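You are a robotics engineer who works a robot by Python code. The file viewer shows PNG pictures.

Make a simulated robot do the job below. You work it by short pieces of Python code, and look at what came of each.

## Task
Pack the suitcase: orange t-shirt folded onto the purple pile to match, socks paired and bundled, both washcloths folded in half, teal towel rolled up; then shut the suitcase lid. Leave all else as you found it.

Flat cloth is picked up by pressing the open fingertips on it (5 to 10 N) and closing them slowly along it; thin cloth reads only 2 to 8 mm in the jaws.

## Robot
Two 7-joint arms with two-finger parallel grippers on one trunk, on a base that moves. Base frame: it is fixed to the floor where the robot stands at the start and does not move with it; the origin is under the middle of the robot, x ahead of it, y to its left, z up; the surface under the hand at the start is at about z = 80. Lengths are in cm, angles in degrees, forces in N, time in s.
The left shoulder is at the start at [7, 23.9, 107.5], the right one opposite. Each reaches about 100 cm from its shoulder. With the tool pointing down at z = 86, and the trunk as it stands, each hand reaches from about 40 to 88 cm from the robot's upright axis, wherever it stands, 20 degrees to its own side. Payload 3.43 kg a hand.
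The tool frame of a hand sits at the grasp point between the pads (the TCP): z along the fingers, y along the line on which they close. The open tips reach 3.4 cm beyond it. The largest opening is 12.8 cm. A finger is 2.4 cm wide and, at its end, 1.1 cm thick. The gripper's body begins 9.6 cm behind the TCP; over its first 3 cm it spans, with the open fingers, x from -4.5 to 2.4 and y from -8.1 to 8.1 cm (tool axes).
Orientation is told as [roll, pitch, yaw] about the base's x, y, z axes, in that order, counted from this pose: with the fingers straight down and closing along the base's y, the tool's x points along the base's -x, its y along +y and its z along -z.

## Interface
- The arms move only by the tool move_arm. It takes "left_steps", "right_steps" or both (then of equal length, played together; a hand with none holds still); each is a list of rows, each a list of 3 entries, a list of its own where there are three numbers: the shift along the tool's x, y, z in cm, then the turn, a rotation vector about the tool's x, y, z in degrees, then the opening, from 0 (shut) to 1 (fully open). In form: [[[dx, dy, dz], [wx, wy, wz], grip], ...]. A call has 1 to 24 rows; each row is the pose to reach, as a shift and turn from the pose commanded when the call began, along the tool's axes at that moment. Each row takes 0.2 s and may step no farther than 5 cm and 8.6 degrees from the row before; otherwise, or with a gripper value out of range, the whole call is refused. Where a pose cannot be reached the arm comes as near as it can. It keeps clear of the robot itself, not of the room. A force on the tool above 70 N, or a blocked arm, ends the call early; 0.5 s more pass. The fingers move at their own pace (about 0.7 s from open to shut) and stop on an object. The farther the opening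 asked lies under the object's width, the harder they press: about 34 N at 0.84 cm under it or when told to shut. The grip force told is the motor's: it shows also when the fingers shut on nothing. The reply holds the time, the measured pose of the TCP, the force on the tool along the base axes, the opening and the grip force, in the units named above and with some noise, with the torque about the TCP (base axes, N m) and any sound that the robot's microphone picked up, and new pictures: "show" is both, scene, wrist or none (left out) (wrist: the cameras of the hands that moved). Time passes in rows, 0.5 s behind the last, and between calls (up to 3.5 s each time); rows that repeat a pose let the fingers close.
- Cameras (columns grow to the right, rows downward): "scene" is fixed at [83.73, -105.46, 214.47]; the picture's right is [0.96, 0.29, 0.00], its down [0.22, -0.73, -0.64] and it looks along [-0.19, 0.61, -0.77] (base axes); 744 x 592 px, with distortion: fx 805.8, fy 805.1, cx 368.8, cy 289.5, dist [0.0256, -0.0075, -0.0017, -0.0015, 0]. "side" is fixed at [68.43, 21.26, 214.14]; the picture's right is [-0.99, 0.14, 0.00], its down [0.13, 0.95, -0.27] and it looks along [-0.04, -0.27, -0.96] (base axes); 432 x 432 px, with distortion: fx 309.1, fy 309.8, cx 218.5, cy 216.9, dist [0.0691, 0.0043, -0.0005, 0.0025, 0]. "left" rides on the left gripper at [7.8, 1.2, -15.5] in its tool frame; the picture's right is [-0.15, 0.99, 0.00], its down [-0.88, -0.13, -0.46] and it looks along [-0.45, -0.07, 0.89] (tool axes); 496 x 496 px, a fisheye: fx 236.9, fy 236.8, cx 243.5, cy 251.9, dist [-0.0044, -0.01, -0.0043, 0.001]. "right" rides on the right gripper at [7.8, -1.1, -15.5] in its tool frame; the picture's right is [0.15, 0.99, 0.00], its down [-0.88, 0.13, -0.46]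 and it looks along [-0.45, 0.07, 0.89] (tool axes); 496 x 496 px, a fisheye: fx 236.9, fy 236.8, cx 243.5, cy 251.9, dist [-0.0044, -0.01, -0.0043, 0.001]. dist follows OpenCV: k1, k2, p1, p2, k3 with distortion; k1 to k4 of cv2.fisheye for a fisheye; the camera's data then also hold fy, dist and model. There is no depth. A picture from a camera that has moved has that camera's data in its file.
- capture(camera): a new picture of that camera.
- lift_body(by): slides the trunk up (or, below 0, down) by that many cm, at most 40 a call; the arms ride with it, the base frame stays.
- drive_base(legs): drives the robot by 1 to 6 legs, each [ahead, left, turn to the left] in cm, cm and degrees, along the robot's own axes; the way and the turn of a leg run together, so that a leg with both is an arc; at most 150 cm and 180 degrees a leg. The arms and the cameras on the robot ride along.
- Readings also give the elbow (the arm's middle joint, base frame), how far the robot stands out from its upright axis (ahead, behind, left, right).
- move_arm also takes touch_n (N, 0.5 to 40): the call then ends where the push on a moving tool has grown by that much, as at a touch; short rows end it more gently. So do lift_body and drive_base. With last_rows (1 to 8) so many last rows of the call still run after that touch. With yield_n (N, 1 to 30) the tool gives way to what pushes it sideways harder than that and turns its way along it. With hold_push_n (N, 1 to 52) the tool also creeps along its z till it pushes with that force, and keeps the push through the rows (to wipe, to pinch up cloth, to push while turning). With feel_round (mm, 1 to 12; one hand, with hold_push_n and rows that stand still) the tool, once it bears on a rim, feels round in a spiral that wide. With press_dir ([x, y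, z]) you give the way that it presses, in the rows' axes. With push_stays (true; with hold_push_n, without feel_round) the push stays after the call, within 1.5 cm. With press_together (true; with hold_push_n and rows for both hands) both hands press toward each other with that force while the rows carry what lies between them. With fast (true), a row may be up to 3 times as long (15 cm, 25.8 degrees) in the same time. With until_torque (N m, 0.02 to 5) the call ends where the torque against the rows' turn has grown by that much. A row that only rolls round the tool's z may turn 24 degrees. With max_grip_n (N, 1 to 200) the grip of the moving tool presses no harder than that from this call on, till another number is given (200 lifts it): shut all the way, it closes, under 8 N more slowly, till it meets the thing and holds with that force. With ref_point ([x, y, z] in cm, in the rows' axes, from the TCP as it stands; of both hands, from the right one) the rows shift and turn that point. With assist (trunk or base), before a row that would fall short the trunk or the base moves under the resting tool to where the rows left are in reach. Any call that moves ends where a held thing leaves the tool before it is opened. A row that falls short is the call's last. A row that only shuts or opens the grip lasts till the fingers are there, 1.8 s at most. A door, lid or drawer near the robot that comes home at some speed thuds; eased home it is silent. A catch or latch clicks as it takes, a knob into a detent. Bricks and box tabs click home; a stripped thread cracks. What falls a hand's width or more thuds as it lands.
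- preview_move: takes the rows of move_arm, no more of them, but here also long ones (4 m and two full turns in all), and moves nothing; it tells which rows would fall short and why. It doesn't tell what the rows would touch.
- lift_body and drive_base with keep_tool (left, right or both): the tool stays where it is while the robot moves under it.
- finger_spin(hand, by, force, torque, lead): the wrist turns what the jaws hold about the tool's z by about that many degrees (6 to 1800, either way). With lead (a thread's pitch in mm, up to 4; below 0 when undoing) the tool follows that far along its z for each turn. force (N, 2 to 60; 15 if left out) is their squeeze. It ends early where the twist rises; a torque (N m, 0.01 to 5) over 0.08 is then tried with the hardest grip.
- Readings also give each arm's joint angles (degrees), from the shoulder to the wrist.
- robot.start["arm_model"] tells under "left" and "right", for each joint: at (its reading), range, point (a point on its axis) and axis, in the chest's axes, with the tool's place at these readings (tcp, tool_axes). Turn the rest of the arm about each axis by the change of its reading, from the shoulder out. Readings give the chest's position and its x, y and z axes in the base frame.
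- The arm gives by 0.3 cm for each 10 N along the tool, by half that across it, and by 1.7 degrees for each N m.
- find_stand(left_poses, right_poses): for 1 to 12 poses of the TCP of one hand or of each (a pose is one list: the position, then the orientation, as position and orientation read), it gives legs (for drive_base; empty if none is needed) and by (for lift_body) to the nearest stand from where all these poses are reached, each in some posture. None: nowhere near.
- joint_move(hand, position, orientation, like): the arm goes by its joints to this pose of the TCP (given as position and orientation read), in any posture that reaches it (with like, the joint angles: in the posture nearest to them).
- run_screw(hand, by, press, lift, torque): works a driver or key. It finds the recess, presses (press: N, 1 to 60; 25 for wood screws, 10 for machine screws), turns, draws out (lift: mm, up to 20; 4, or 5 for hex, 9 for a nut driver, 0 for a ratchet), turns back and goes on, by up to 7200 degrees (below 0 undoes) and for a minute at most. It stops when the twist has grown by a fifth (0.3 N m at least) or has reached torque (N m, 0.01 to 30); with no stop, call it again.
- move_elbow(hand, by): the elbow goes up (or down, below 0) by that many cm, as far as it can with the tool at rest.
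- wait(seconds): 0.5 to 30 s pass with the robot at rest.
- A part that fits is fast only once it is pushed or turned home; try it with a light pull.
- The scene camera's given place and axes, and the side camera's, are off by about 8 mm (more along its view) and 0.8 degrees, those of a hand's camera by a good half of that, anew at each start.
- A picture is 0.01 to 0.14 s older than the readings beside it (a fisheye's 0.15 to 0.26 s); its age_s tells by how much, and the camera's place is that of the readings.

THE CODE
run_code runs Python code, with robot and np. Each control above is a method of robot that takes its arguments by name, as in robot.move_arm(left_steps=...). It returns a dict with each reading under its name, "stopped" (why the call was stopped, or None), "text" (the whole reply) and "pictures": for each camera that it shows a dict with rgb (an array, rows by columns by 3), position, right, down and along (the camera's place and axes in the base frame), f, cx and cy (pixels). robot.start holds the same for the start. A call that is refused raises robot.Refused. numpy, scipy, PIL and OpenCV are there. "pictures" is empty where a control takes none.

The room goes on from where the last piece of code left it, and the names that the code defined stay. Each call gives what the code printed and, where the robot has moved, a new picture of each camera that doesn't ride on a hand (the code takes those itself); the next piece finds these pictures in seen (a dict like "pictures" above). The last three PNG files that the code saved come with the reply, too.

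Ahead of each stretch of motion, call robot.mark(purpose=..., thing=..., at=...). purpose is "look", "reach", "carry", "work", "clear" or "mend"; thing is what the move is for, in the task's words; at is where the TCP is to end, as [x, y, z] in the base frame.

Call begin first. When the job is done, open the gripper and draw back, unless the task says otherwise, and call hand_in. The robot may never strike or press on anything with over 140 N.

Request:
begin()

```text
The code runs in /workdir/runs/start0.
clock: 0.0
left_position: [48.93, 18.26, 128.32]
left_orientation: [0.0, 0.1, 0.0]
left_force: [0.0, 0.0, 0.0]
left_torque: [0.0, 0.0, 0.0]
left_grip_width: 12.8
left_finger_force: 0.1
left_joint angles: [154.7, 27.1, -120.4, 84.9, -36.3, 102.1, -132.2]
left_elbow: [25.4, 41.0, 142.4]
right_position: [43.11, -29.5, 126.24]
right_orientation: [0.0, 0.1, 0.0]
right_force: [0.0, 0.0, 0.0]
right_torque: [0.0, 0.0, 0.0]
right_grip_width: 12.8
right_finger_force: 0.0
right_joint angles: [-16.2, 138.6, 52.7, 97.5, -38.8, 103.9, -135.8]
right_elbow: [18.3, -50.3, 139.5]
trunk travel left (down, up): [-55.5, 38.5]
robot x, y, heading: [0.2, -0.07, -0.0]
stands out: [54.0, 30.0, 50.0, 59.0]
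chest position: [0.31, -0.05, 107.47]
chest axes: [[1.0, 0.0, -0.0029], [0.0, 1.0, 0.0005], [0.0029, -0.0005, 1.0]]
at 0 s; pictures: scene, side
```

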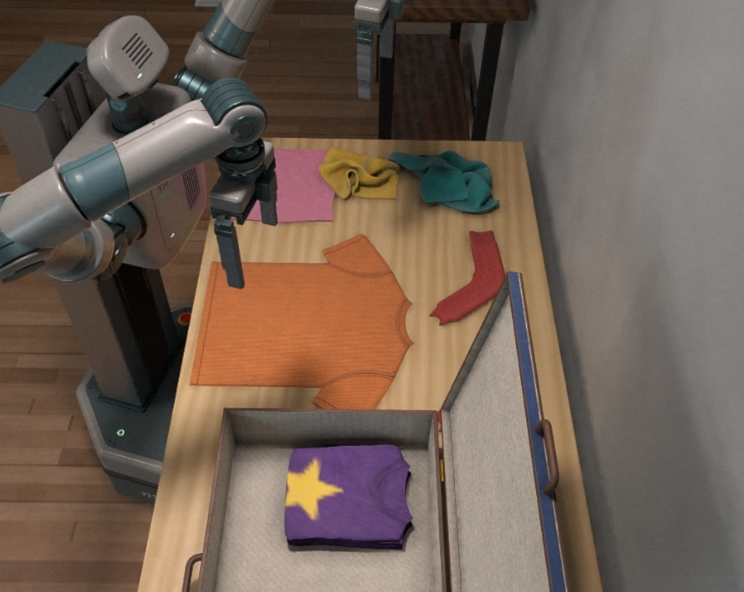

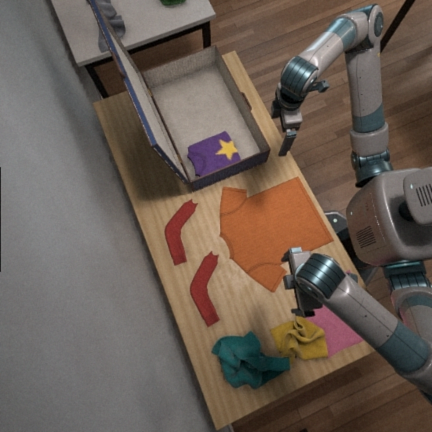

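```python
import numpy as np, cv2, json, os
from PIL import Image
print({k:(type(v) if k in('pictures','arm_model') else v) for k,v in robot.start.items() if k!='text'})
print(robot.start['arm_model'])
for k,p in robot.start['pictures'].items():
    print(k,{a:b for a,b in p.items() if a!='rgb'})
P={}
for c in ['scene','side','left','right']:
    r=robot.capture(camera=c)
    P[c]=r['pictures'][c]
    print(c,{a:b for a,b in P[c].items() if a!='rgb'})
def up(p,name,s=2,box=None):
    im=p['rgb'] if isinstance(p,dict) else p
    if box: im=im[box[1]:box[3],box[0]:box[2]]
    im=cv2.resize(np.ascontiguousarray(im),None,fx=s,fy=s,interpolation=cv2.INTER_CUBIC)
    Image.fromarray(im).save(name)
up(P['side'],'side.png',3);up(P['left'],'left.png',2);up(P['right'],'right.png',2)
print(os.getcwd(),os.listdir('.'))
```

```text
{'stopped': None, 'clock': 0.0, 'left_position': [48.93, 18.26, 128.32], 'left_orientation': [0.0, 0.1, 0.0], 'left_force': [0.0, 0.0, 0.0], 'left_torque': [0.0, 0.0, 0.0], 'left_grip_width': 12.8, 'left_finger_force': 0.1, 'left_joint angles': [154.7, 27.1, -120.4, 84.9, -36.3, 102.1, -132.2], 'left_elbow': [25.4, 41.0, 142.4], 'right_position': [43.11, -29.5, 126.24], 'right_orientation': [0.0, 0.1, 0.0], 'right_force': [0.0, 0.0, 0.0], 'right_torque': [0.0, 0.0, 0.0], 'right_grip_width': 12.8, 'right_finger_force': 0.0, 'right_joint angles': [-16.2, 138.6, 52.7, 97.5, -38.8, 103.9, -135.8], 'right_elbow': [18.3, -50.3, 139.5], 'trunk travel left (down, up)': [-55.5, 38.5], 'robot x, y, heading': [0.2, -0.07, -0.0], 'stands out': [54.0, 30.0, 50.0, 59.0], 'chest position': [0.31, -0.05, 107.47], 'chest axes': [[1.0, 0.0, -0.0029], [0.0, 1.0, 0.0005], [0.0029, -0.0005, 1.0]], 'pictures': <class 'dict'>, 'arm_model': <class 'dict'>}
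{'left': {'at': [154.66, 27.15, -120.37, 84.87, -36.29, 102.09, -132.22], 'range': [[-66.0, 170.0], [-23.0, 147.0], [-147.0, 147.0], [2.0, 144.0], [-164.0, 164.0], [-115.0, 115.0], [-172.0, 172.0]], 'point': [[6.69, 16.38, 0.05], [6.69, 23.99, 0.04], [11.56, 29.86, 10.39], [24.95, 41.05, 35.0], [33.07, 34.97, 39.87], [48.09, 18.4, 44.74], [48.11, 18.4, 39.24]], 'axis': [[0.0, -1.0, 0.0005], [-0.905, 0.0002, 0.4254], [-0.3785, -0.4567, -0.8051], [0.6827, 0.4496, -0.576], [-0.6564, 0.7237, -0.213], [0.7403, 0.6722, 0.0029], [-0.0046, 0.0008, 1.0]], 'slides': [False, False, False, False, False, False, False], 'tcp': [48.2, 18.38, 21.14], 'tool_axes': [[-1.0, -0.0004, -0.0046], [-0.0004, 1.0, -0.0008], [0.0046, -0.0008, -1.0]]}, 'right': {'at': [-16.17, 138.59, 52.68, 97.48, -38.77, 103.86, -135.8], 'range': [[-66.0, 170.0], [-23.0, 147.0], [-147.0, 147.0], [2.0, 144.0], [-164.0, 164.0], [-115.0, 115.0], [-172.0, 172.0]], 'point': [[6.69, -16.28, 0.06], [6.69, -23.89, 0.07], [9.35, -32.39, 9.33], [17.93, -50.27, 32.07], [26.39, -44.86, 37.14], [42.29, -29.35, 42.67], [42.31, -29.36, 37.17]], 'axis': [[0.0, -1.0, 0.0005], [-0.9612, 0.0001, 0.2757], [0.2068, -0.6612, 0.7212], [-0.6539, 0.4549, 0.6045], [0.6946, 0.6776, 0.2415], [-0.6975, 0.7165, -0.004], [0.0042, -0.0015, -1.0]], 'slides': [False, False, False, False, False, False, False], 'tcp': [42.38, -29.38, 19.07], 'tool_axes': [[-1.0, -0.0005, -0.0042], [-0.0005, 1.0, -0.0015], [0.0042, -0.0015, -1.0]]}}
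scene {'position': array([  83.73, -105.46,  214.47]), 'right': array([0.957 , 0.2899, 0.    ]), 'down': array([ 0.2226, -0.7347, -0.6409]), 'along': array([-0.1858,  0.6134, -0.7676]), 'f': 805.8, 'cx': 368.8, 'cy': 289.5, 'fy': 805.1, 'dist': array([ 0.0256, -0.0075, -0.0017, -0.0015,  0.    ]), 'model': 'radial', 'age_s': 0.081}
right {'position': array([ 35.39, -30.64, 141.79]), 'right': array([-0.1467,  0.9891, -0.0015]), 'down': array([0.8815, 0.1315, 0.4535]), 'along': array([ 0.4488,  0.0653, -0.8912]), 'f': 236.9, 'cx': 243.5, 'cy': 251.9, 'fy': 236.8, 'dist': array([-0.0044, -0.01  , -0.0043,  0.001 ]), 'model': 'fisheye', 'age_s': 0.202}
left {'position': array([ 41.16,  19.33, 143.71]), 'right': array([ 0.1462,  0.9893, -0.0011]), 'down': array([ 0.8813, -0.1297,  0.4543]), 'along': array([ 0.4493, -0.0674, -0.8908]), 'f': 236.9, 'cx': 243.5, 'cy': 251.9, 'fy': 236.8, 'dist': array([-0.0044, -0.01  , -0.0043,  0.001 ]), 'model': 'fisheye', 'age_s': 0.215}
side {'position': array([ 68.43,  21.26, 214.14]), 'right': array([-0.9908,  0.1355,  0.    ]), 'down': array([ 0.1304,  0.9534, -0.2722]), 'along': array([-0.0369, -0.2697, -0.9622]), 'f': 309.1, 'cx': 218.5, 'cy': 216.9, 'fy': 309.8, 'dist': array([ 0.0691,  0.0043, -0.0005,  0.0025,  0.    ]), 'model': 'radial', 'age_s': 0.07}
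scene {'position': array([  83.73, -105.46,  214.47]), 'right': array([0.957 , 0.2899, 0.    ]), 'down': array([ 0.2226, -0.7347, -0.6409]), 'along': array([-0.1858,  0.6134, -0.7676]), 'f': 805.8, 'cx': 368.8, 'cy': 289.5, 'fy': 805.1, 'dist': array([ 0.0256, -0.0075, -0.0017, -0.0015,  0.    ]), 'model': 'radial', 'age_s': 0.081}
side {'position': array([ 68.43,  21.26, 214.14]), 'right': array([-0.9908,  0.1355,  0.    ]), 'down': array([ 0.1304,  0.9534, -0.2722]), 'along': array([-0.0369, -0.2697, -0.9622]), 'f': 309.1, 'cx': 218.5, 'cy': 216.9, 'fy': 309.8, 'dist': array([ 0.0691,  0.0043, -0.0005,  0.0025,  0.    ]), 'model': 'radial', 'age_s': 0.07}
left {'position': array([ 41.16,  19.33, 143.71]), 'right': array([ 0.1462,  0.9893, -0.0011]), 'down': array([ 0.8813, -0.1297,  0.4543]), 'along': array([ 0.4493, -0.0674, -0.8908]), 'f': 236.9, 'cx': 243.5, 'cy': 251.9, 'fy': 236.8, 'dist': array([-0.0044, -0.01  , -0.0043,  0.001 ]), 'model': 'fisheye', 'age_s': 0.215}
right {'position': array([ 35.39, -30.64, 141.79]), 'right': array([-0.1467,  0.9891, -0.0015]), 'down': array([0.8815, 0.1315, 0.4535]), 'along': array([ 0.4488,  0.0653, -0.8912]), 'f': 236.9, 'cx': 243.5, 'cy': 251.9, 'fy': 236.8, 'dist': array([-0.0044, -0.01  , -0.0043,  0.001 ]), 'model': 'fisheye', 'age_s': 0.202}
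/workdir/runs/start0 ['now.json', '.link', '.new', '.mark', '.shown', 'printed.txt', 'left.png', 'pics', 'side.png', 'right.png']
at 0 s; pictures: side.png, left.png, right.png
```

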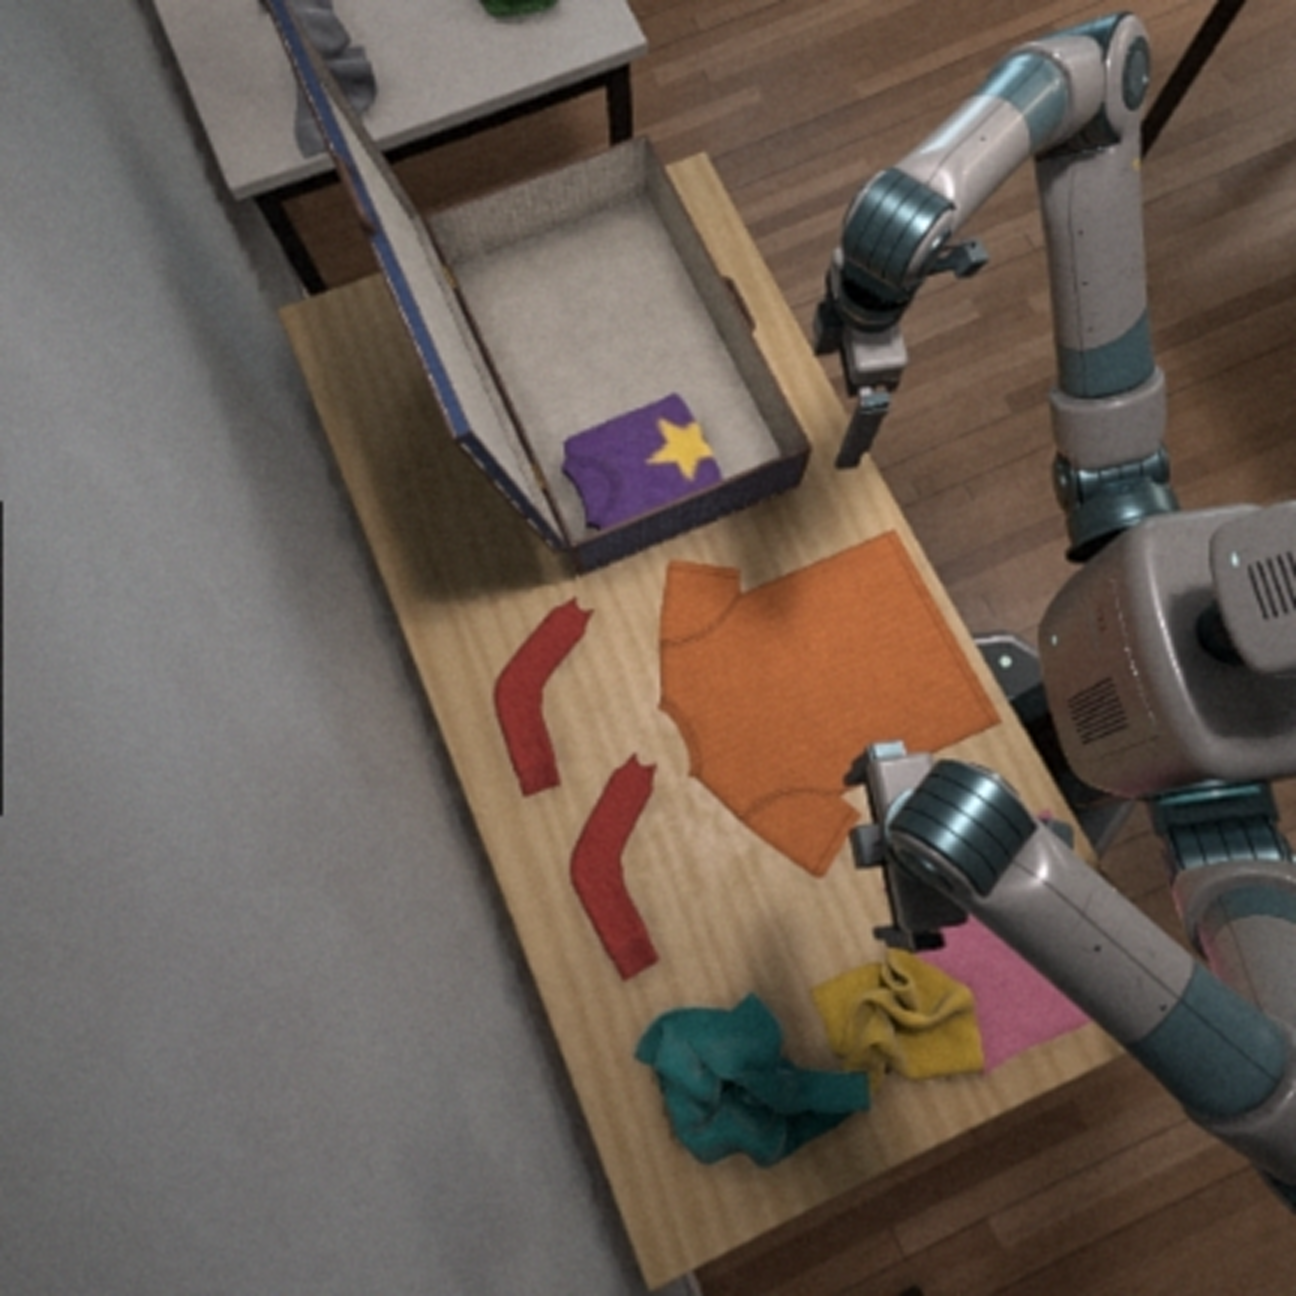

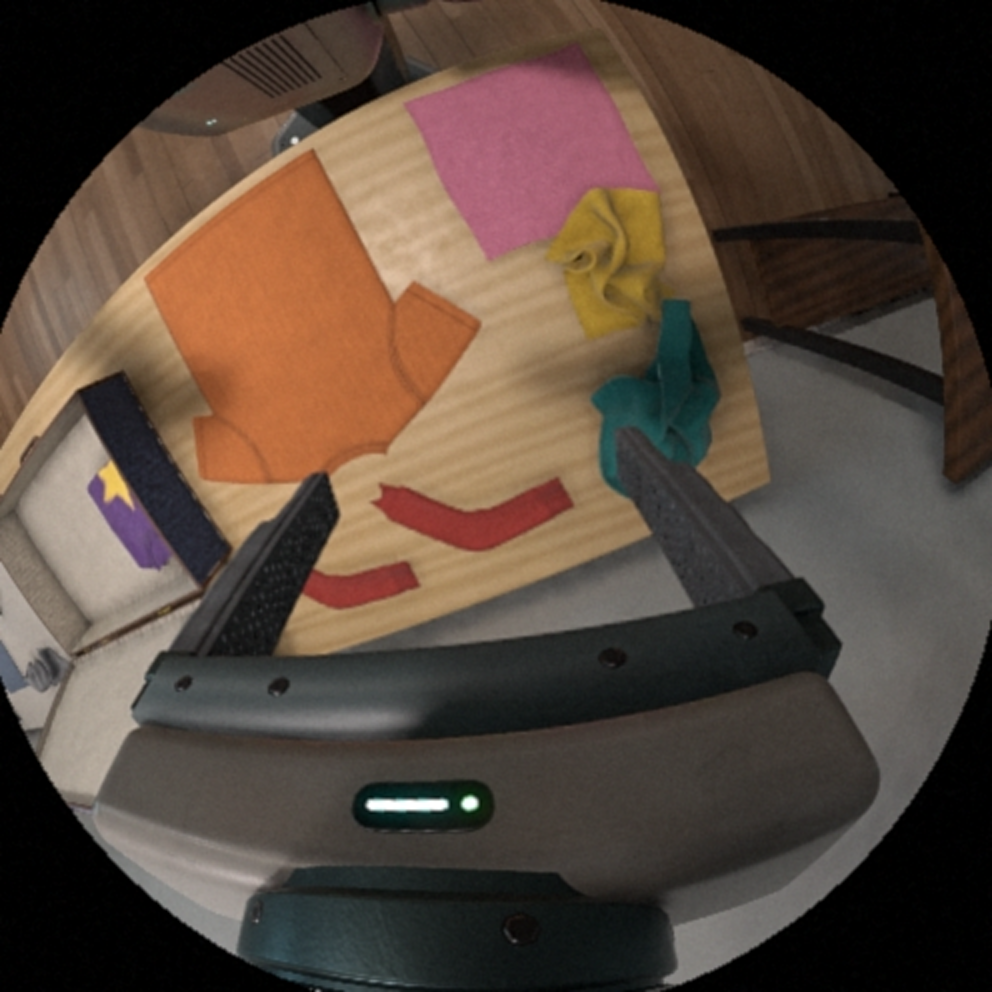

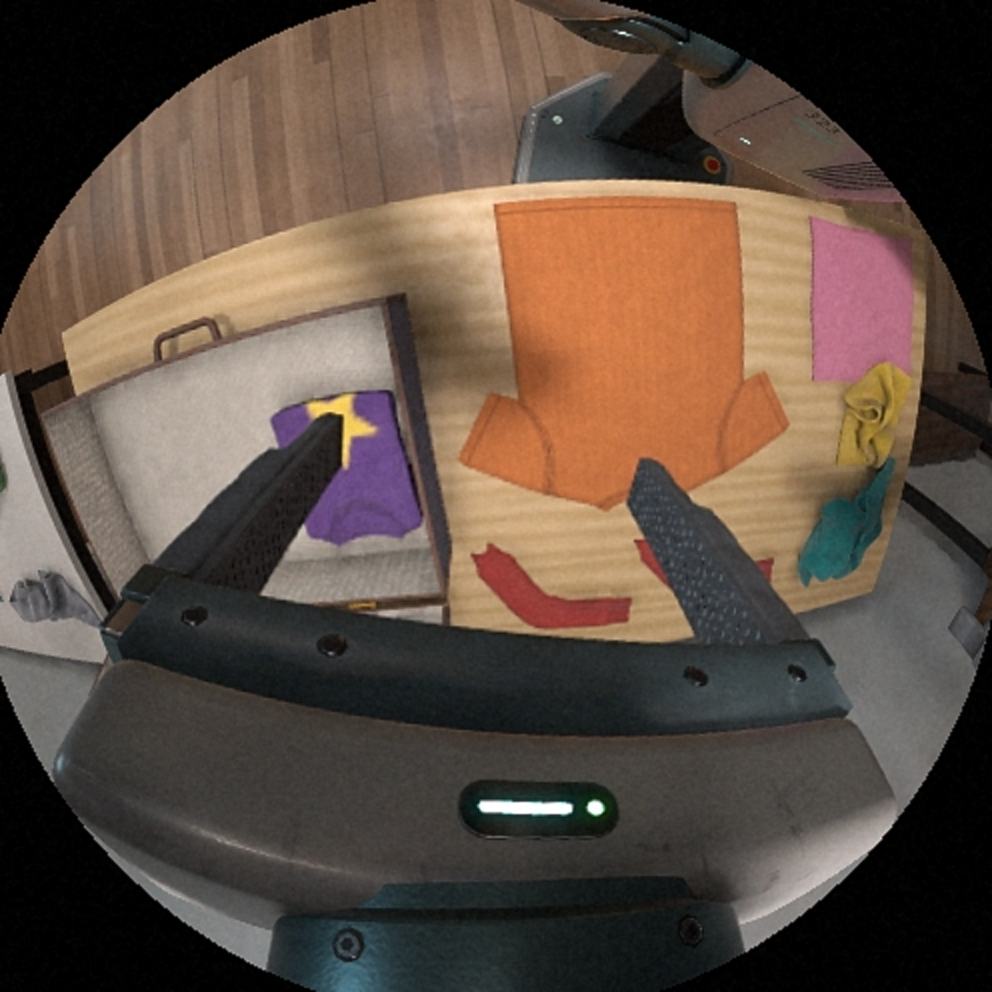

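```python
def proj(p,X):
    X=np.asarray(X,float); sh=X.shape[:-1]; X=X.reshape(-1,3)
    R=np.array([p['right'],p['down'],p['along']])
    c=(X-p['position'])@R.T
    d=p['dist']
    if p['model']=='fisheye':
        r=np.hypot(c[:,0],c[:,1]); th=np.arctan2(r,c[:,2])
        td=th*(1+d[0]*th**2+d[1]*th**4+d[2]*th**6+d[3]*th**8)
        s=td/np.maximum(r,1e-9); x=c[:,0]*s;y=c[:,1]*s
        bad=th>1.3
    else:
        a=c[:,0]/c[:,2];b=c[:,1]/c[:,2];r2=a*a+b*b
        k=1+d[0]*r2+d[1]*r2**2+d[4]*r2**3
        x=a*k+2*d[2]*a*b+d[3]*(r2+2*a*a); y=b*k+d[2]*(r2+2*b*b)+2*d[3]*a*b
        bad=(c[:,2]<=0)|(r2>2)
    u=p['f']*x+p['cx'];v=p['fy']*y+p['cy']
    u[bad]=-1000;v[bad]=-1000
    return np.stack([u,v],-1).reshape(sh+(2,))
def ray(p,uv):
    uv=np.asarray(uv,float).reshape(-1,1,2)
    K=np.array([[p['f'],0,p['cx']],[0,p['fy'],p['cy']],[0,0,1.]])
    if p['model']=='fisheye': n=cv2.fisheye.undistortPoints(uv,K,np.array(p['dist'],float))
    else: n=cv2.undistortPoints(uv,K,np.array(p['dist'],float))
    n=n.reshape(-1,2); R=np.array([p['right'],p['down'],p['along']])
    d=np.c_[n,np.ones(len(n))]@R
    return d/np.linalg.norm(d,axis=1,keepdims=True)
def onz(p,uv,z):
    d=ray(p,uv); t=(z-p['position'][2])/d[:,2]
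    o=p['position']+d*t[:,None]
    return o[0] if len(o)==1 else o
def tri(obs):
    A=np.zeros((3,3));b=np.zeros(3)
    L=[]
    for p,uv in obs:
        d=ray(p,uv)[0];M=np.eye(3)-np.outer(d,d);A+=M;b+=M@p['position'];L.append((M,p['position']))
    X=np.linalg.solve(A,b)
    return X,[round(float(np.linalg.norm(M@(X-o))),2) for M,o in L]
pts={
'hemL':dict(scene=(211,262),side=(999/3,722/3),left=(314/2,150/2),right=(736/2,202/2)),
'hemR':dict(scene=(191,384),side=(893/3,531/3),left=(146/2,281/2),right=(495/2,204/2)),
'slvLout':dict(scene=(362,234),side=(821/3,878/3),left=(481/2,324/2),right=(790/2,424/2)),
'slvLin':dict(scene=(322,250),left=(413/2,282/2),right=(765/2,371/2)),
'pink':dict(scene=(333,220),left=(489/2,260/2),right=(813/2,381/2)),
'sockcuff':dict(scene=(469,232),side=(658/3,962/3),left=(559/2,478/2)),
'tablecorner':dict(scene=(523,142),side=(651/3,1291/3),left=(771/2,483/2)),
}
for k,v in pts.items():
    X,e=tri([(P[c],uv) for c,uv in v.items()])
    print(k,X.round(1),e,{c:onz(P[c],uv,80)[:2].round(1).tolist() for c,uv in v.items()})
up(P['scene'],'scene.png',2)
```

```text
hemL [15.9  0.1 79.9] [0.99, 1.15, 1.56, 0.49] {'scene': [15.1, -0.6], 'side': [15.3, 1.1], 'left': [17.3, -0.6], 'right': [15.9, 0.6]}
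hemR [ 25.4 -31.3  80.6] [0.73, 1.45, 1.76, 0.18] {'scene': [24.6, -31.5], 'side': [24.3, -30.4], 'left': [26.9, -32.5], 'right': [25.1, -31.3]}
slvLout [45.5 18.3 80.3] [1.05, 1.26, 1.46, 0.29] {'scene': [44.8, 17.5], 'side': [44.9, 19.4], 'left': [46.8, 17.6], 'right': [45.6, 18.9]}
slvLin [38.8  9.7 81.3] [0.97, 0.91, 0.48] {'scene': [37.7, 10.1], 'left': [39.7, 9.7], 'right': [38.8, 11.1]}
pink [37.8 19.8 80.8] [0.77, 0.66, 0.41] {'scene': [37.0, 19.9], 'left': [38.4, 19.9], 'right': [37.8, 21.0]}
sockcuff [69.2 26.2 80.3] [1.19, 1.19, 1.31] {'scene': [68.3, 25.3], 'side': [69.0, 27.3], 'left': [70.6, 25.7]}
tablecorner [75.5 63.4 78.9] [1.28, 1.25, 1.43] {'scene': [74.7, 60.6], 'side': [75.0, 64.3], 'left': [76.4, 62.4]}
at 0 s; pictures: scene.png
```

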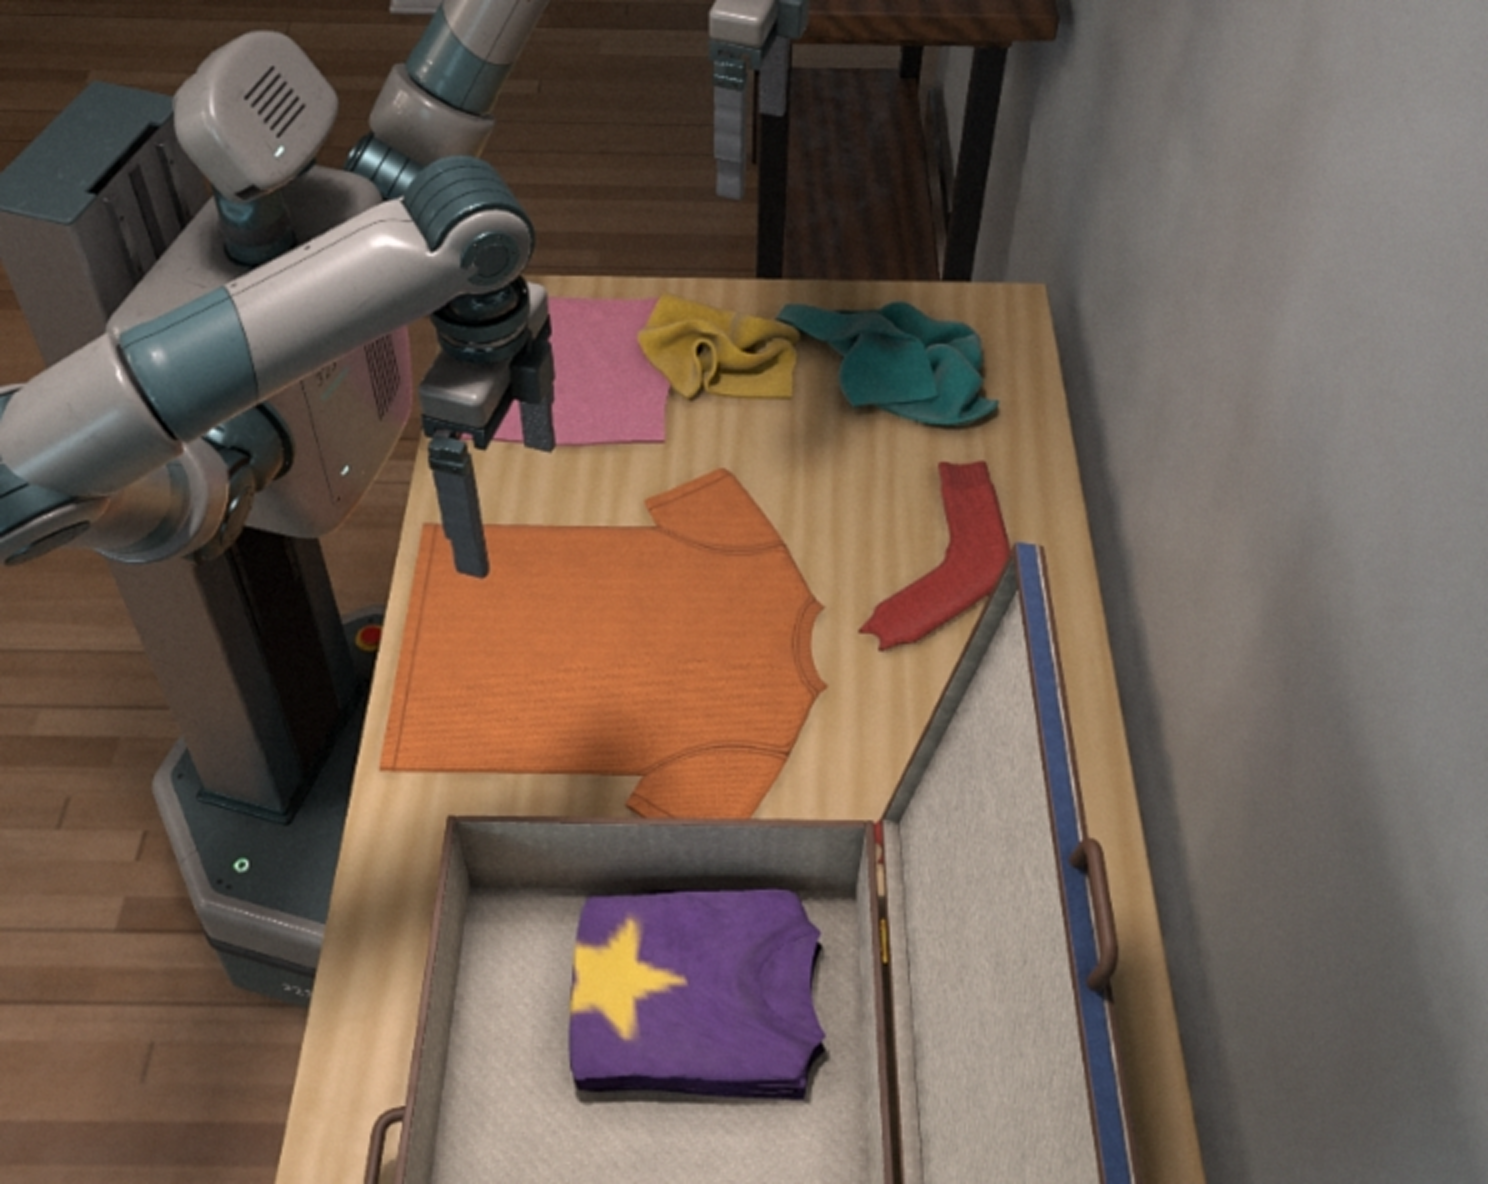

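```python
TH=np.radians(17.0)
EU=np.array([np.cos(TH),np.sin(TH),0]);EV=np.array([-np.sin(TH),np.cos(TH),0]);EZ=np.array([0,0,1.])
def W(u,v,z): return u*EU+v*EV+z*EZ
def T(X): X=np.asarray(X); return np.stack([X@EU,X@EV,X[...,2]],-1)
def ortho(p,z=80,ur=(10,95),vr=(-115,50),s=8,name=None,grid=5,marks=None):
    # picture: up = +u, left = +v
    us=np.arange(ur[1],ur[0],-1/s);vs=np.arange(vr[1],vr[0],-1/s)
    V,U=np.meshgrid(vs,us)
    X=U[...,None]*EU+V[...,None]*EV+z*EZ
    uv=proj(p,X).astype(np.float32)
    im=cv2.remap(np.ascontiguousarray(p['rgb']),uv[...,0],uv[...,1],cv2.INTER_CUBIC)
    if grid:
        o=im.copy()
        for u in range(int(np.ceil(ur[0]/grid))*grid,int(ur[1])+1,grid):
            y=int(round((ur[1]-u)*s)); cv2.line(o,(0,y),(im.shape[1],y),(255,255,255),1)
        for v in range(int(np.ceil(vr[0]/grid))*grid,int(vr[1])+1,grid):
            x=int(round((vr[1]-v)*s)); cv2.line(o,(x,0),(x,im.shape[0]),(255,255,255),1)
        im=cv2.addWeighted(im,0.78,o,0.22,0)
        for u in range(int(np.ceil(ur[0]/grid))*grid,int(ur[1])+1,grid):
            y=int(round((ur[1]-u)*s)); cv2.putText(im,str(u),(2,y+4),0,0.4,(255,255,0),1)
        for v in range(int(np.ceil(vr[0]/grid))*grid,int(vr[1])+1,grid):
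            x=int(round((vr[1]-v)*s)); cv2.putText(im,str(v),(x-10,12),0,0.4,(255,255,0),1)
    if marks is not None:
        for m in marks: cv2.circle(im,(int((vr[1]-m[1])*s),int((ur[1]-m[0])*s)),4,(0,255,255),1)
    if name: Image.fromarray(im).save(name)
    return im
ortho(P['scene'],name='o1.png',s=9);ortho(P['side'],name='o2.png',s=9);ortho(P['right'],name='o3.png',s=9)
```

```text
at 0 s; pictures: o1.png, o2.png, o3.png
```

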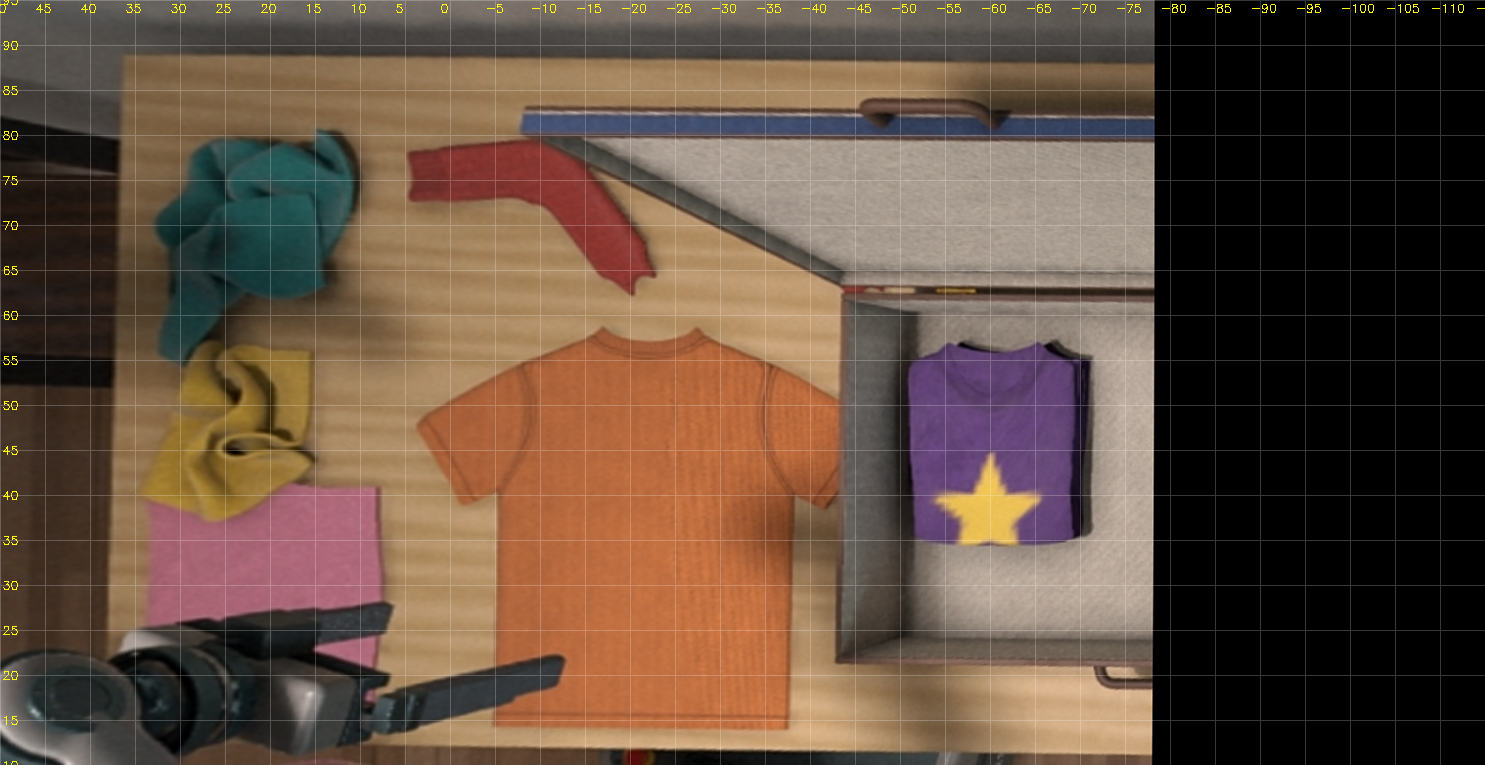

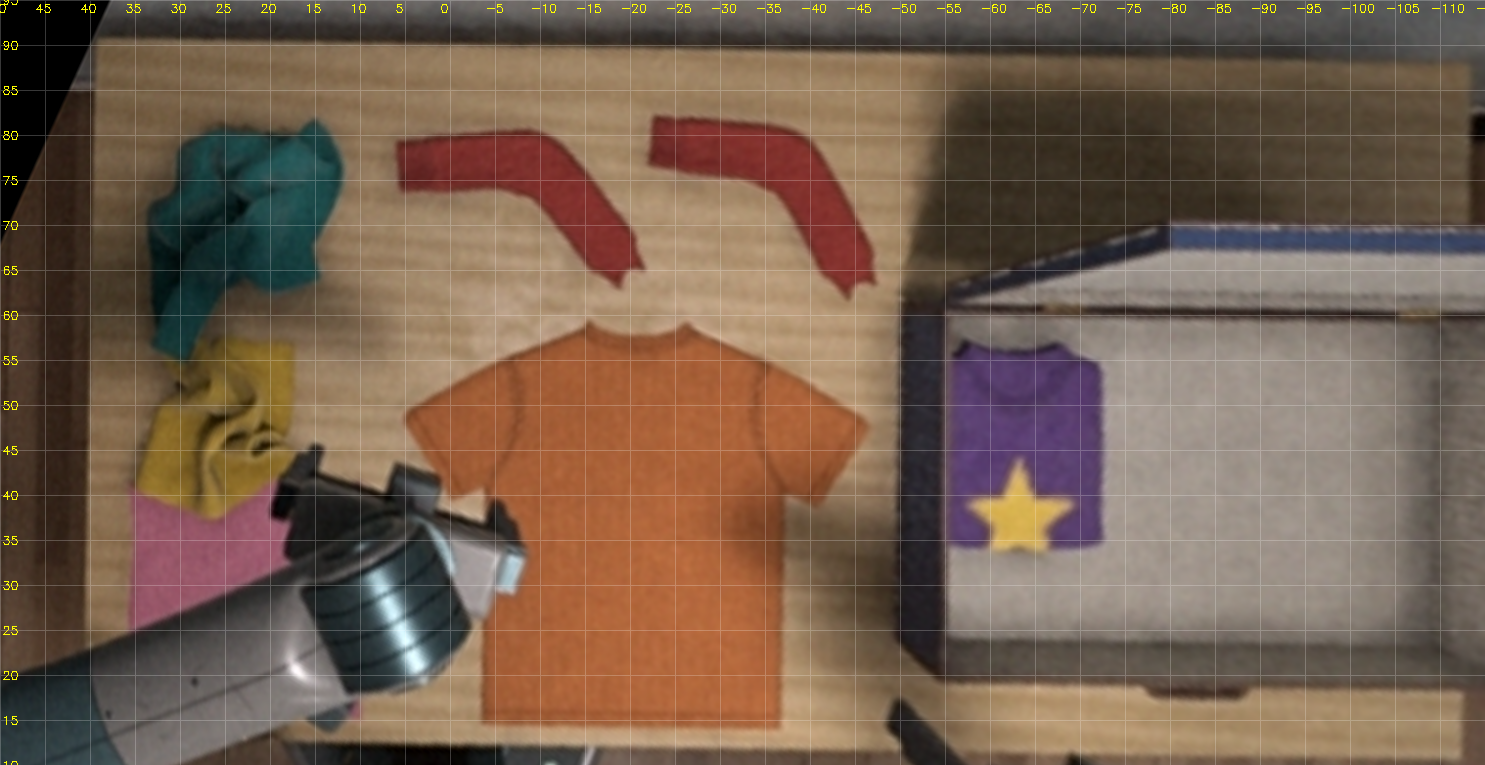

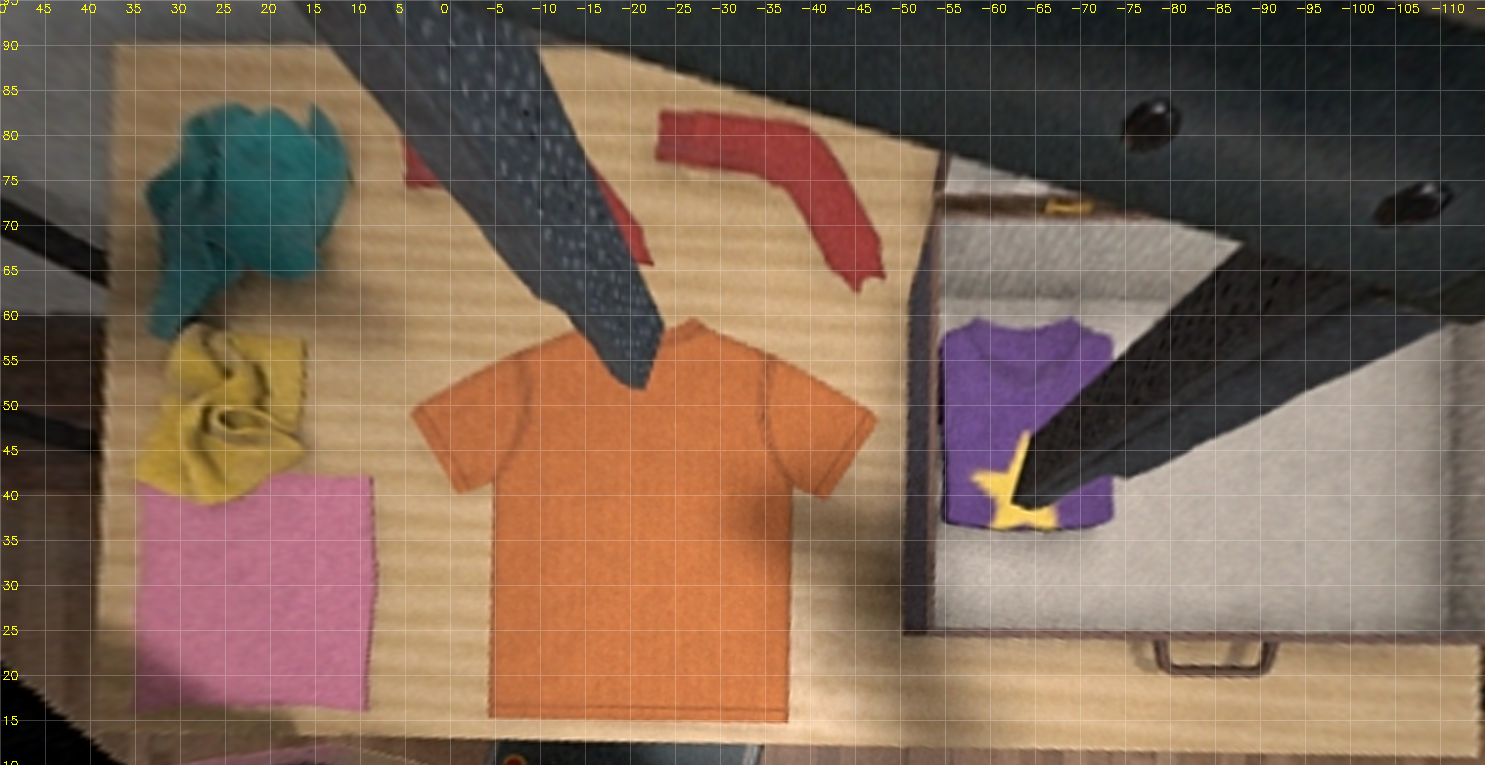

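```python
import time
def cap(c,n=1):
    ps=[robot.capture(camera=c)['pictures'][c] for i in range(n)]
    p=dict(ps[-1]); p['rgb']=np.mean([q['rgb'].astype(float) for q in ps],0).round().astype(np.uint8)
    return p
t=time.time()
P0={c:cap(c,4) for c in ['scene','side','left','right']}
print(time.time()-t)
up(P0['scene'],'a.png',6,(300,130,520,230))
up(P0['left'],'b.png',7,(250,70,390,260))
up(P0['scene'],'c.png',5,(200,380,480,590))
```

```text
7.604549884796143
at 0 s; pictures: a.png, b.png, c.png
```

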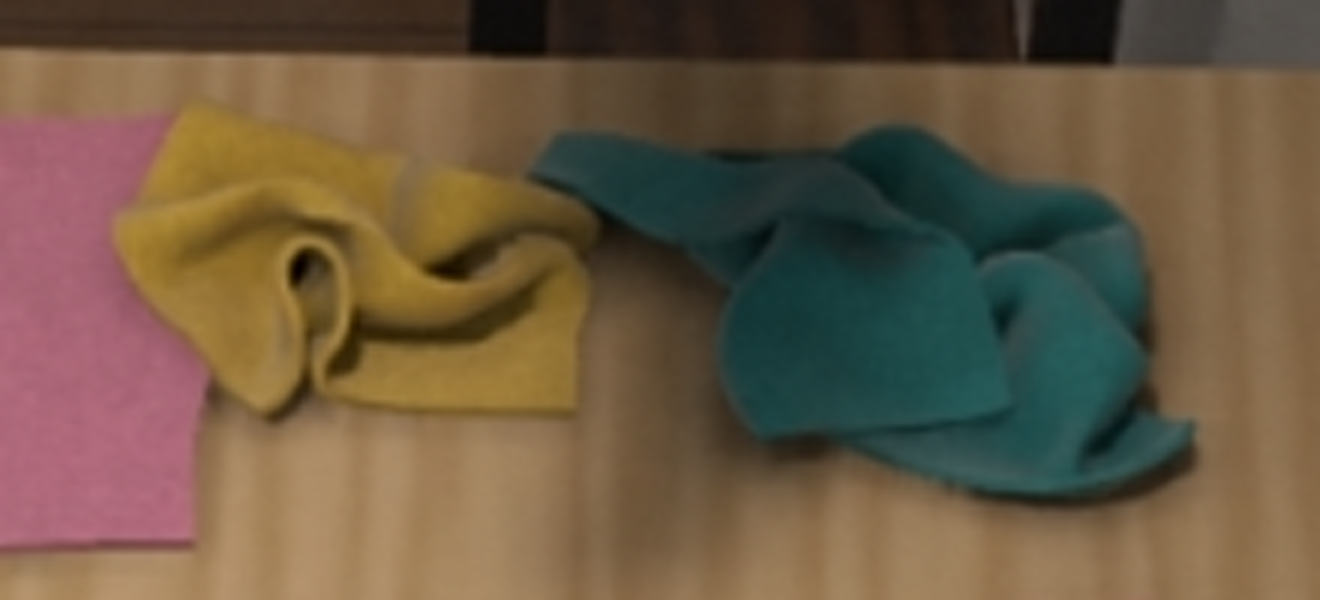

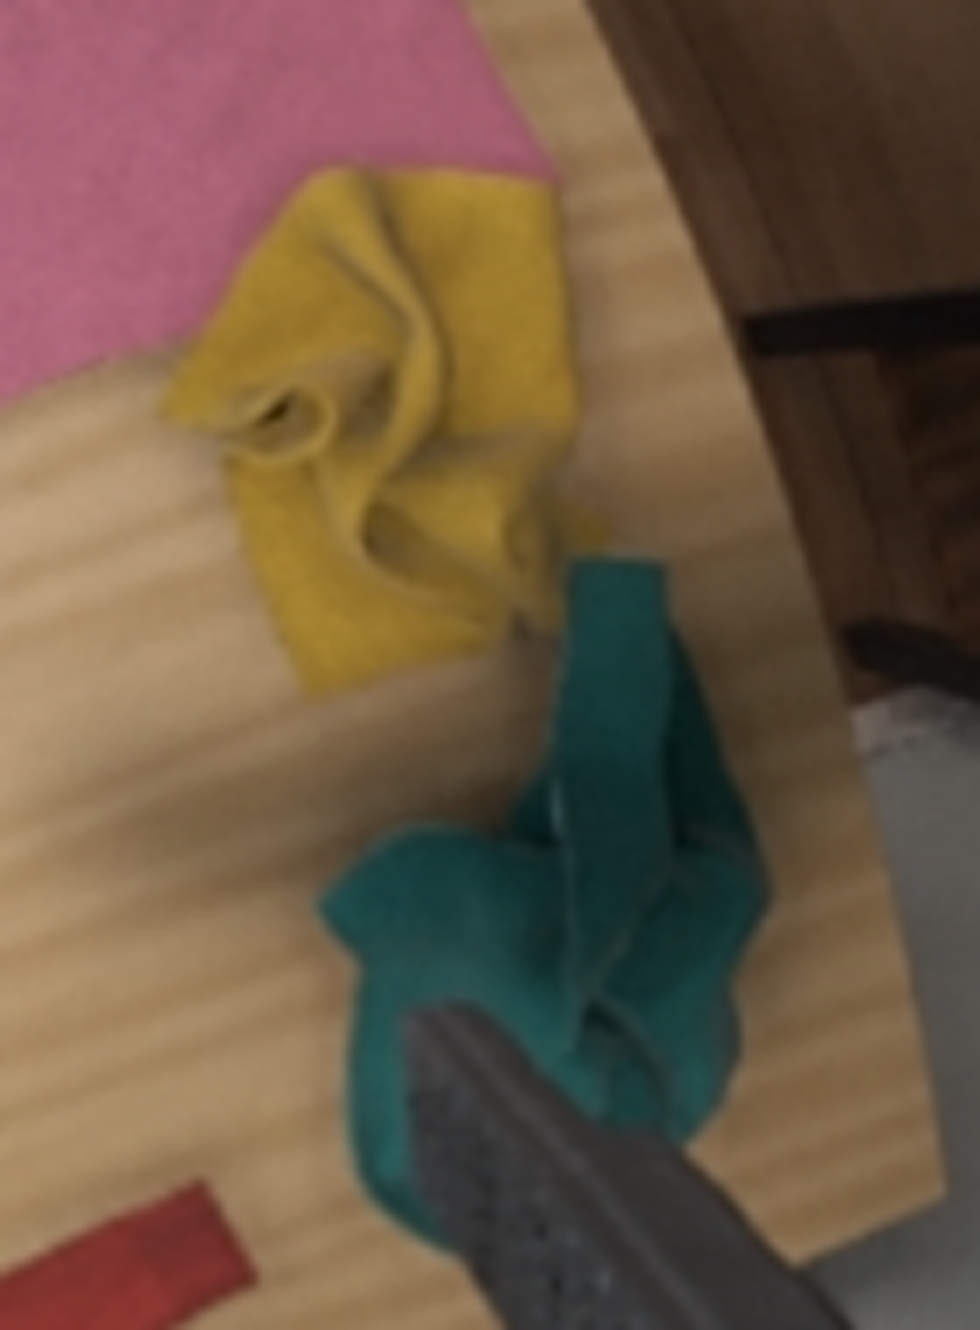

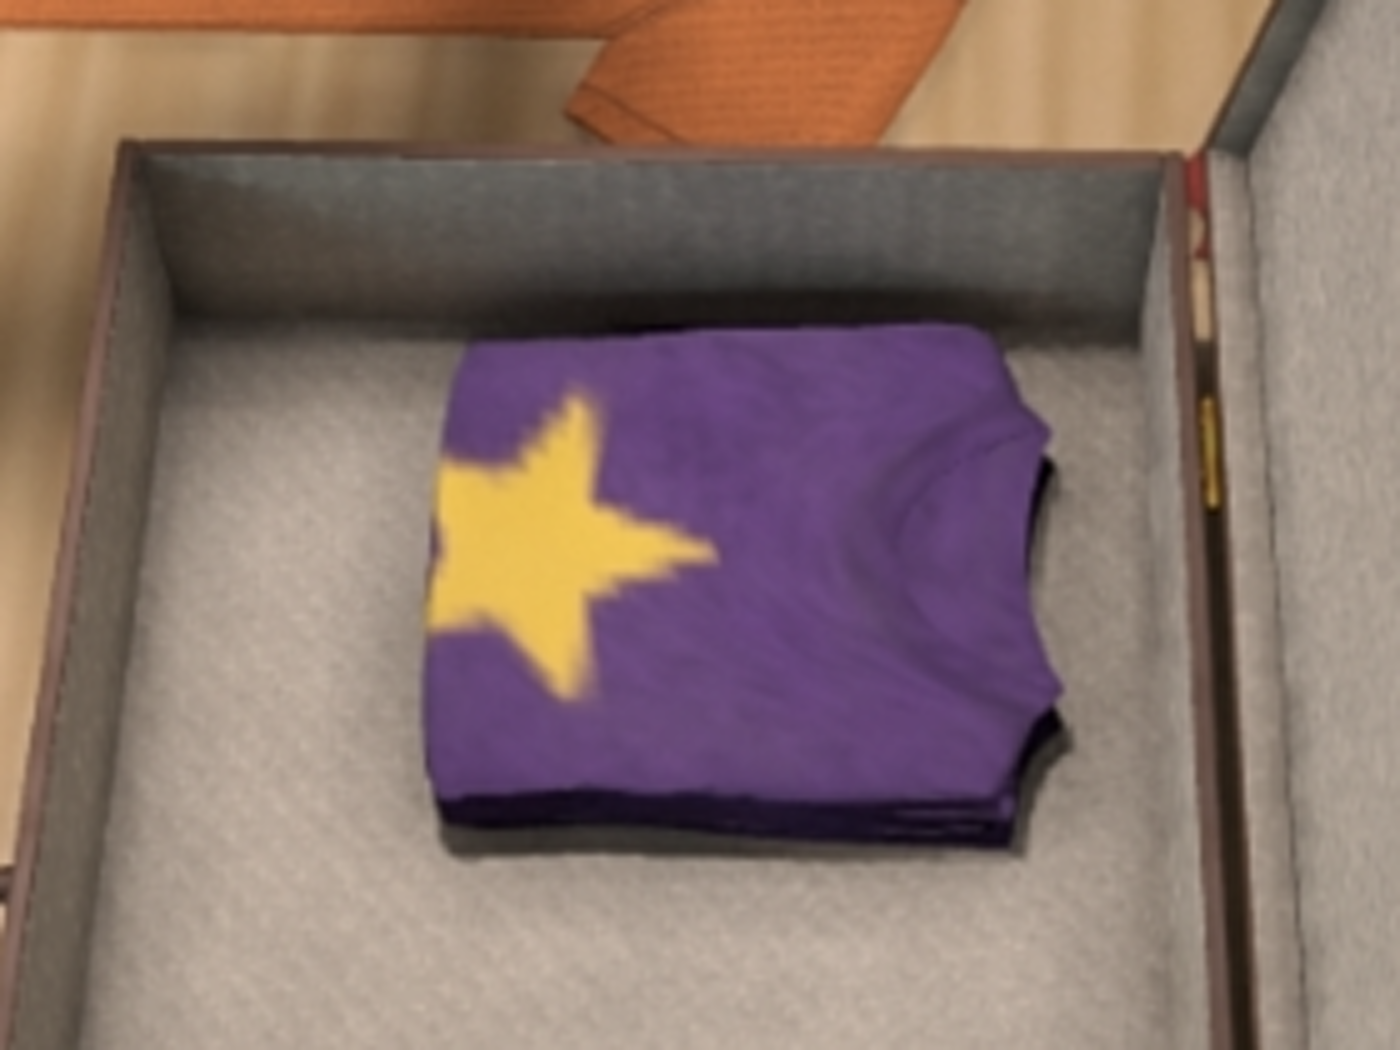

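```python
from scipy.spatial.transform import Rotation as Rot
from scipy.optimize import least_squares
def patch(p,u,v,z=80,h=5,s=10):
    return ortho(p,z=z,ur=(u-h,u+h),vr=(v-h,v+h),s=s,grid=0)
def feat(im):
    im=im.astype(np.float32)+1
    ch=im/im.sum(2,keepdims=True)
    return cv2.GaussianBlur(ch,(0,0),2)
FE={'hemL':(15.2,-4.6,'scene side left right'),'hemR':(14.8,-37.5,'scene side left right'),'slvLo':(49,3.8,'scene side left right'),
'slvLi':(40.2,-1.5,'scene left right'),'slvRo':(48.5,-47.3,'side left right'),'slvRi':(39.6,-41.5,'side left right'),
'pinkA':(42,8.5,'scene left right'),'pinkB':(16,9,'left right'),'cuffL':(77,4.5,'scene side left'),'toeL':(64.5,-20.5,'scene side left'),
'cuffR':(80,-23,'side left right'),'toeR':(64,-46,'side right'),'yel':(57.3,16,'scene side left right'),'colL':(59,-16,'scene side left'),'colR':(59,-27,'scene side right'),'heelL':(77,-10,'side left')}
OBS=[]
for k,(u,v,cs) in FE.items():
    cs=cs.split(); ref='right' if 'right' in cs else ('left' if k not in('colL',) else 'scene')
    h=3.5 if k not in('cuffL','cuffR','heelL','toeL','toeR') else 4.5
    tp=feat(patch(P0[ref],u,v,h=h))
    out=[]
    for c in cs:
        big=feat(patch(P0[c],u,v,h=h+3.5))
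        m=cv2.matchTemplate(big,tp,cv2.TM_CCOEFF_NORMED); _,sc,_,loc=cv2.minMaxLoc(m)
        du=-(loc[1]/10-3.5);dv=-(loc[0]/10-3.5)
        out.append((c,round(du,1),round(dv,1),round(sc,2)))
        if sc>0.8: OBS.append((k,c,proj(P0[c],W(u+du,v+dv,80))))
    print(k,out)
```

```text
hemL [('scene', -1.2, -2.4, 0.68), ('side', -0.6, 0.6, 0.9), ('left', 0.8, -1.4, 0.9), ('right', -0.0, -0.0, 1.0)]
hemR [('scene', -0.3, -0.1, 0.92), ('side', -0.6, 0.9, 0.99), ('left', 0.5, -1.5, 0.98), ('right', -0.0, -0.0, 1.0)]
slvLo [('scene', -1.2, -0.6, 1.0), ('side', -0.4, 0.8, 0.99), ('left', 0.6, -1.2, 0.99), ('right', -0.0, -0.0, 1.0)]
slvLi [('scene', -1.2, -0.5, 1.0), ('left', 0.6, -1.2, 0.98), ('right', -0.0, -0.0, 1.0)]
slvRo [('side', -0.7, 0.9, 0.99), ('left', 0.6, -1.6, 0.99), ('right', -0.0, -0.0, 1.0)]
slvRi [('side', -0.6, 0.8, 0.99), ('left', 0.6, -1.7, 0.99), ('right', -0.0, -0.0, 1.0)]
pinkA [('scene', -1.2, -0.8, 1.0), ('left', 0.3, -1.1, 0.96), ('right', -0.0, -0.0, 1.0)]
pinkB [('left', 0.8, -1.4, 0.93), ('right', -0.0, -0.0, 1.0)]
cuffL [('scene', -2.0, 0.5, 0.99), ('side', -0.9, 1.8, 0.99), ('left', -0.0, -0.0, 1.0)]
toeL [('scene', -2.0, 0.7, 0.99), ('side', -1.1, 2.0, 0.99), ('left', -0.0, -0.0, 1.0)]
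cuffR [('side', -0.6, 0.8, 0.97), ('left', 0.7, -1.1, 0.99), ('right', -0.0, -0.0, 1.0)]
toeR [('side', -0.5, 1.0, 0.99), ('right', -0.0, -0.0, 1.0)]
yel [('scene', -1.3, -0.8, 0.99), ('side', -0.5, 1.5, 0.99), ('left', 0.3, -0.6, 0.99), ('right', -0.0, -0.0, 1.0)]
colL [('scene', -0.0, -0.0, 1.0), ('side', 0.6, 1.4, 0.98), ('left', 1.7, -0.6, 0.99)]
colR [('scene', -1.1, -0.3, 0.99), ('side', -0.6, 0.8, 0.98), ('right', -0.0, -0.0, 1.0)]
heelL [('side', -1.1, 1.8, 0.99), ('left', -0.0, -0.0, 1.0)]
at 0 s; pictures: none, as the robot has not moved
```

```python
R0=np.diag([-1.,1,-1])
def Rof(o): return Rot.from_euler('xyz',o,degrees=True).as_matrix()@R0
def ori(R): return Rot.from_matrix(R@R0.T).as_euler('xyz',degrees=True)
S=dict(robot.start)
def pose(h,r=None):
    r=r or S
    return np.array(r[h+'_position'],float),Rof(r[h+'_orientation'])
def tipbox(h,r=None,w=None):
    p,R=pose(h,r); w=(r or S)[h+'_grip_width'] if w is None else w
    out=[]
    for sg in(-1,1):
        c=np.array([[x,sg*y,3.4] for x,y in[(-1.2,w/2),(1.2,w/2),(1.2,w/2+1.1),(-1.2,w/2+1.1)]])
        out.append(p+c@R.T)
    return out
def crop_over(p,polys,half=16,s=12):
    ims=[]
    for q in polys:
        uv=proj(p,q);c=uv.mean(0).round().astype(int)
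        x0,y0=c[0]-half,c[1]-half
        im=cv2.getRectSubPix(p['rgb'],(2*half,2*half),(float(x0+half-0.5),float(y0+half-0.5)))
        im=cv2.resize(im,None,fx=s,fy=s,interpolation=cv2.INTER_CUBIC)
        im=(255*(im/255.)**0.7).astype(np.uint8)
        pp=((uv-[x0,y0]+0.5)*s).round().astype(np.int32)
        cv2.polylines(im,[pp],True,(0,255,0),1)
        ims.append(im)
    return np.hstack(ims)
a=crop_over(P0['left'],tipbox('left'));b=crop_over(P0['right'],tipbox('right'))
c=crop_over(P0['scene'],tipbox('right'));d=crop_over(P0['scene'],tipbox('left'));e=crop_over(P0['side'],tipbox('right'));f=crop_over(P0['side'],tipbox('left'))
Image.fromarray(np.vstack([np.hstack([a,b]),np.hstack([c,d]),np.hstack([e,f])])).save('a.png')
```

```text
at 0 s; pictures: a.png
```

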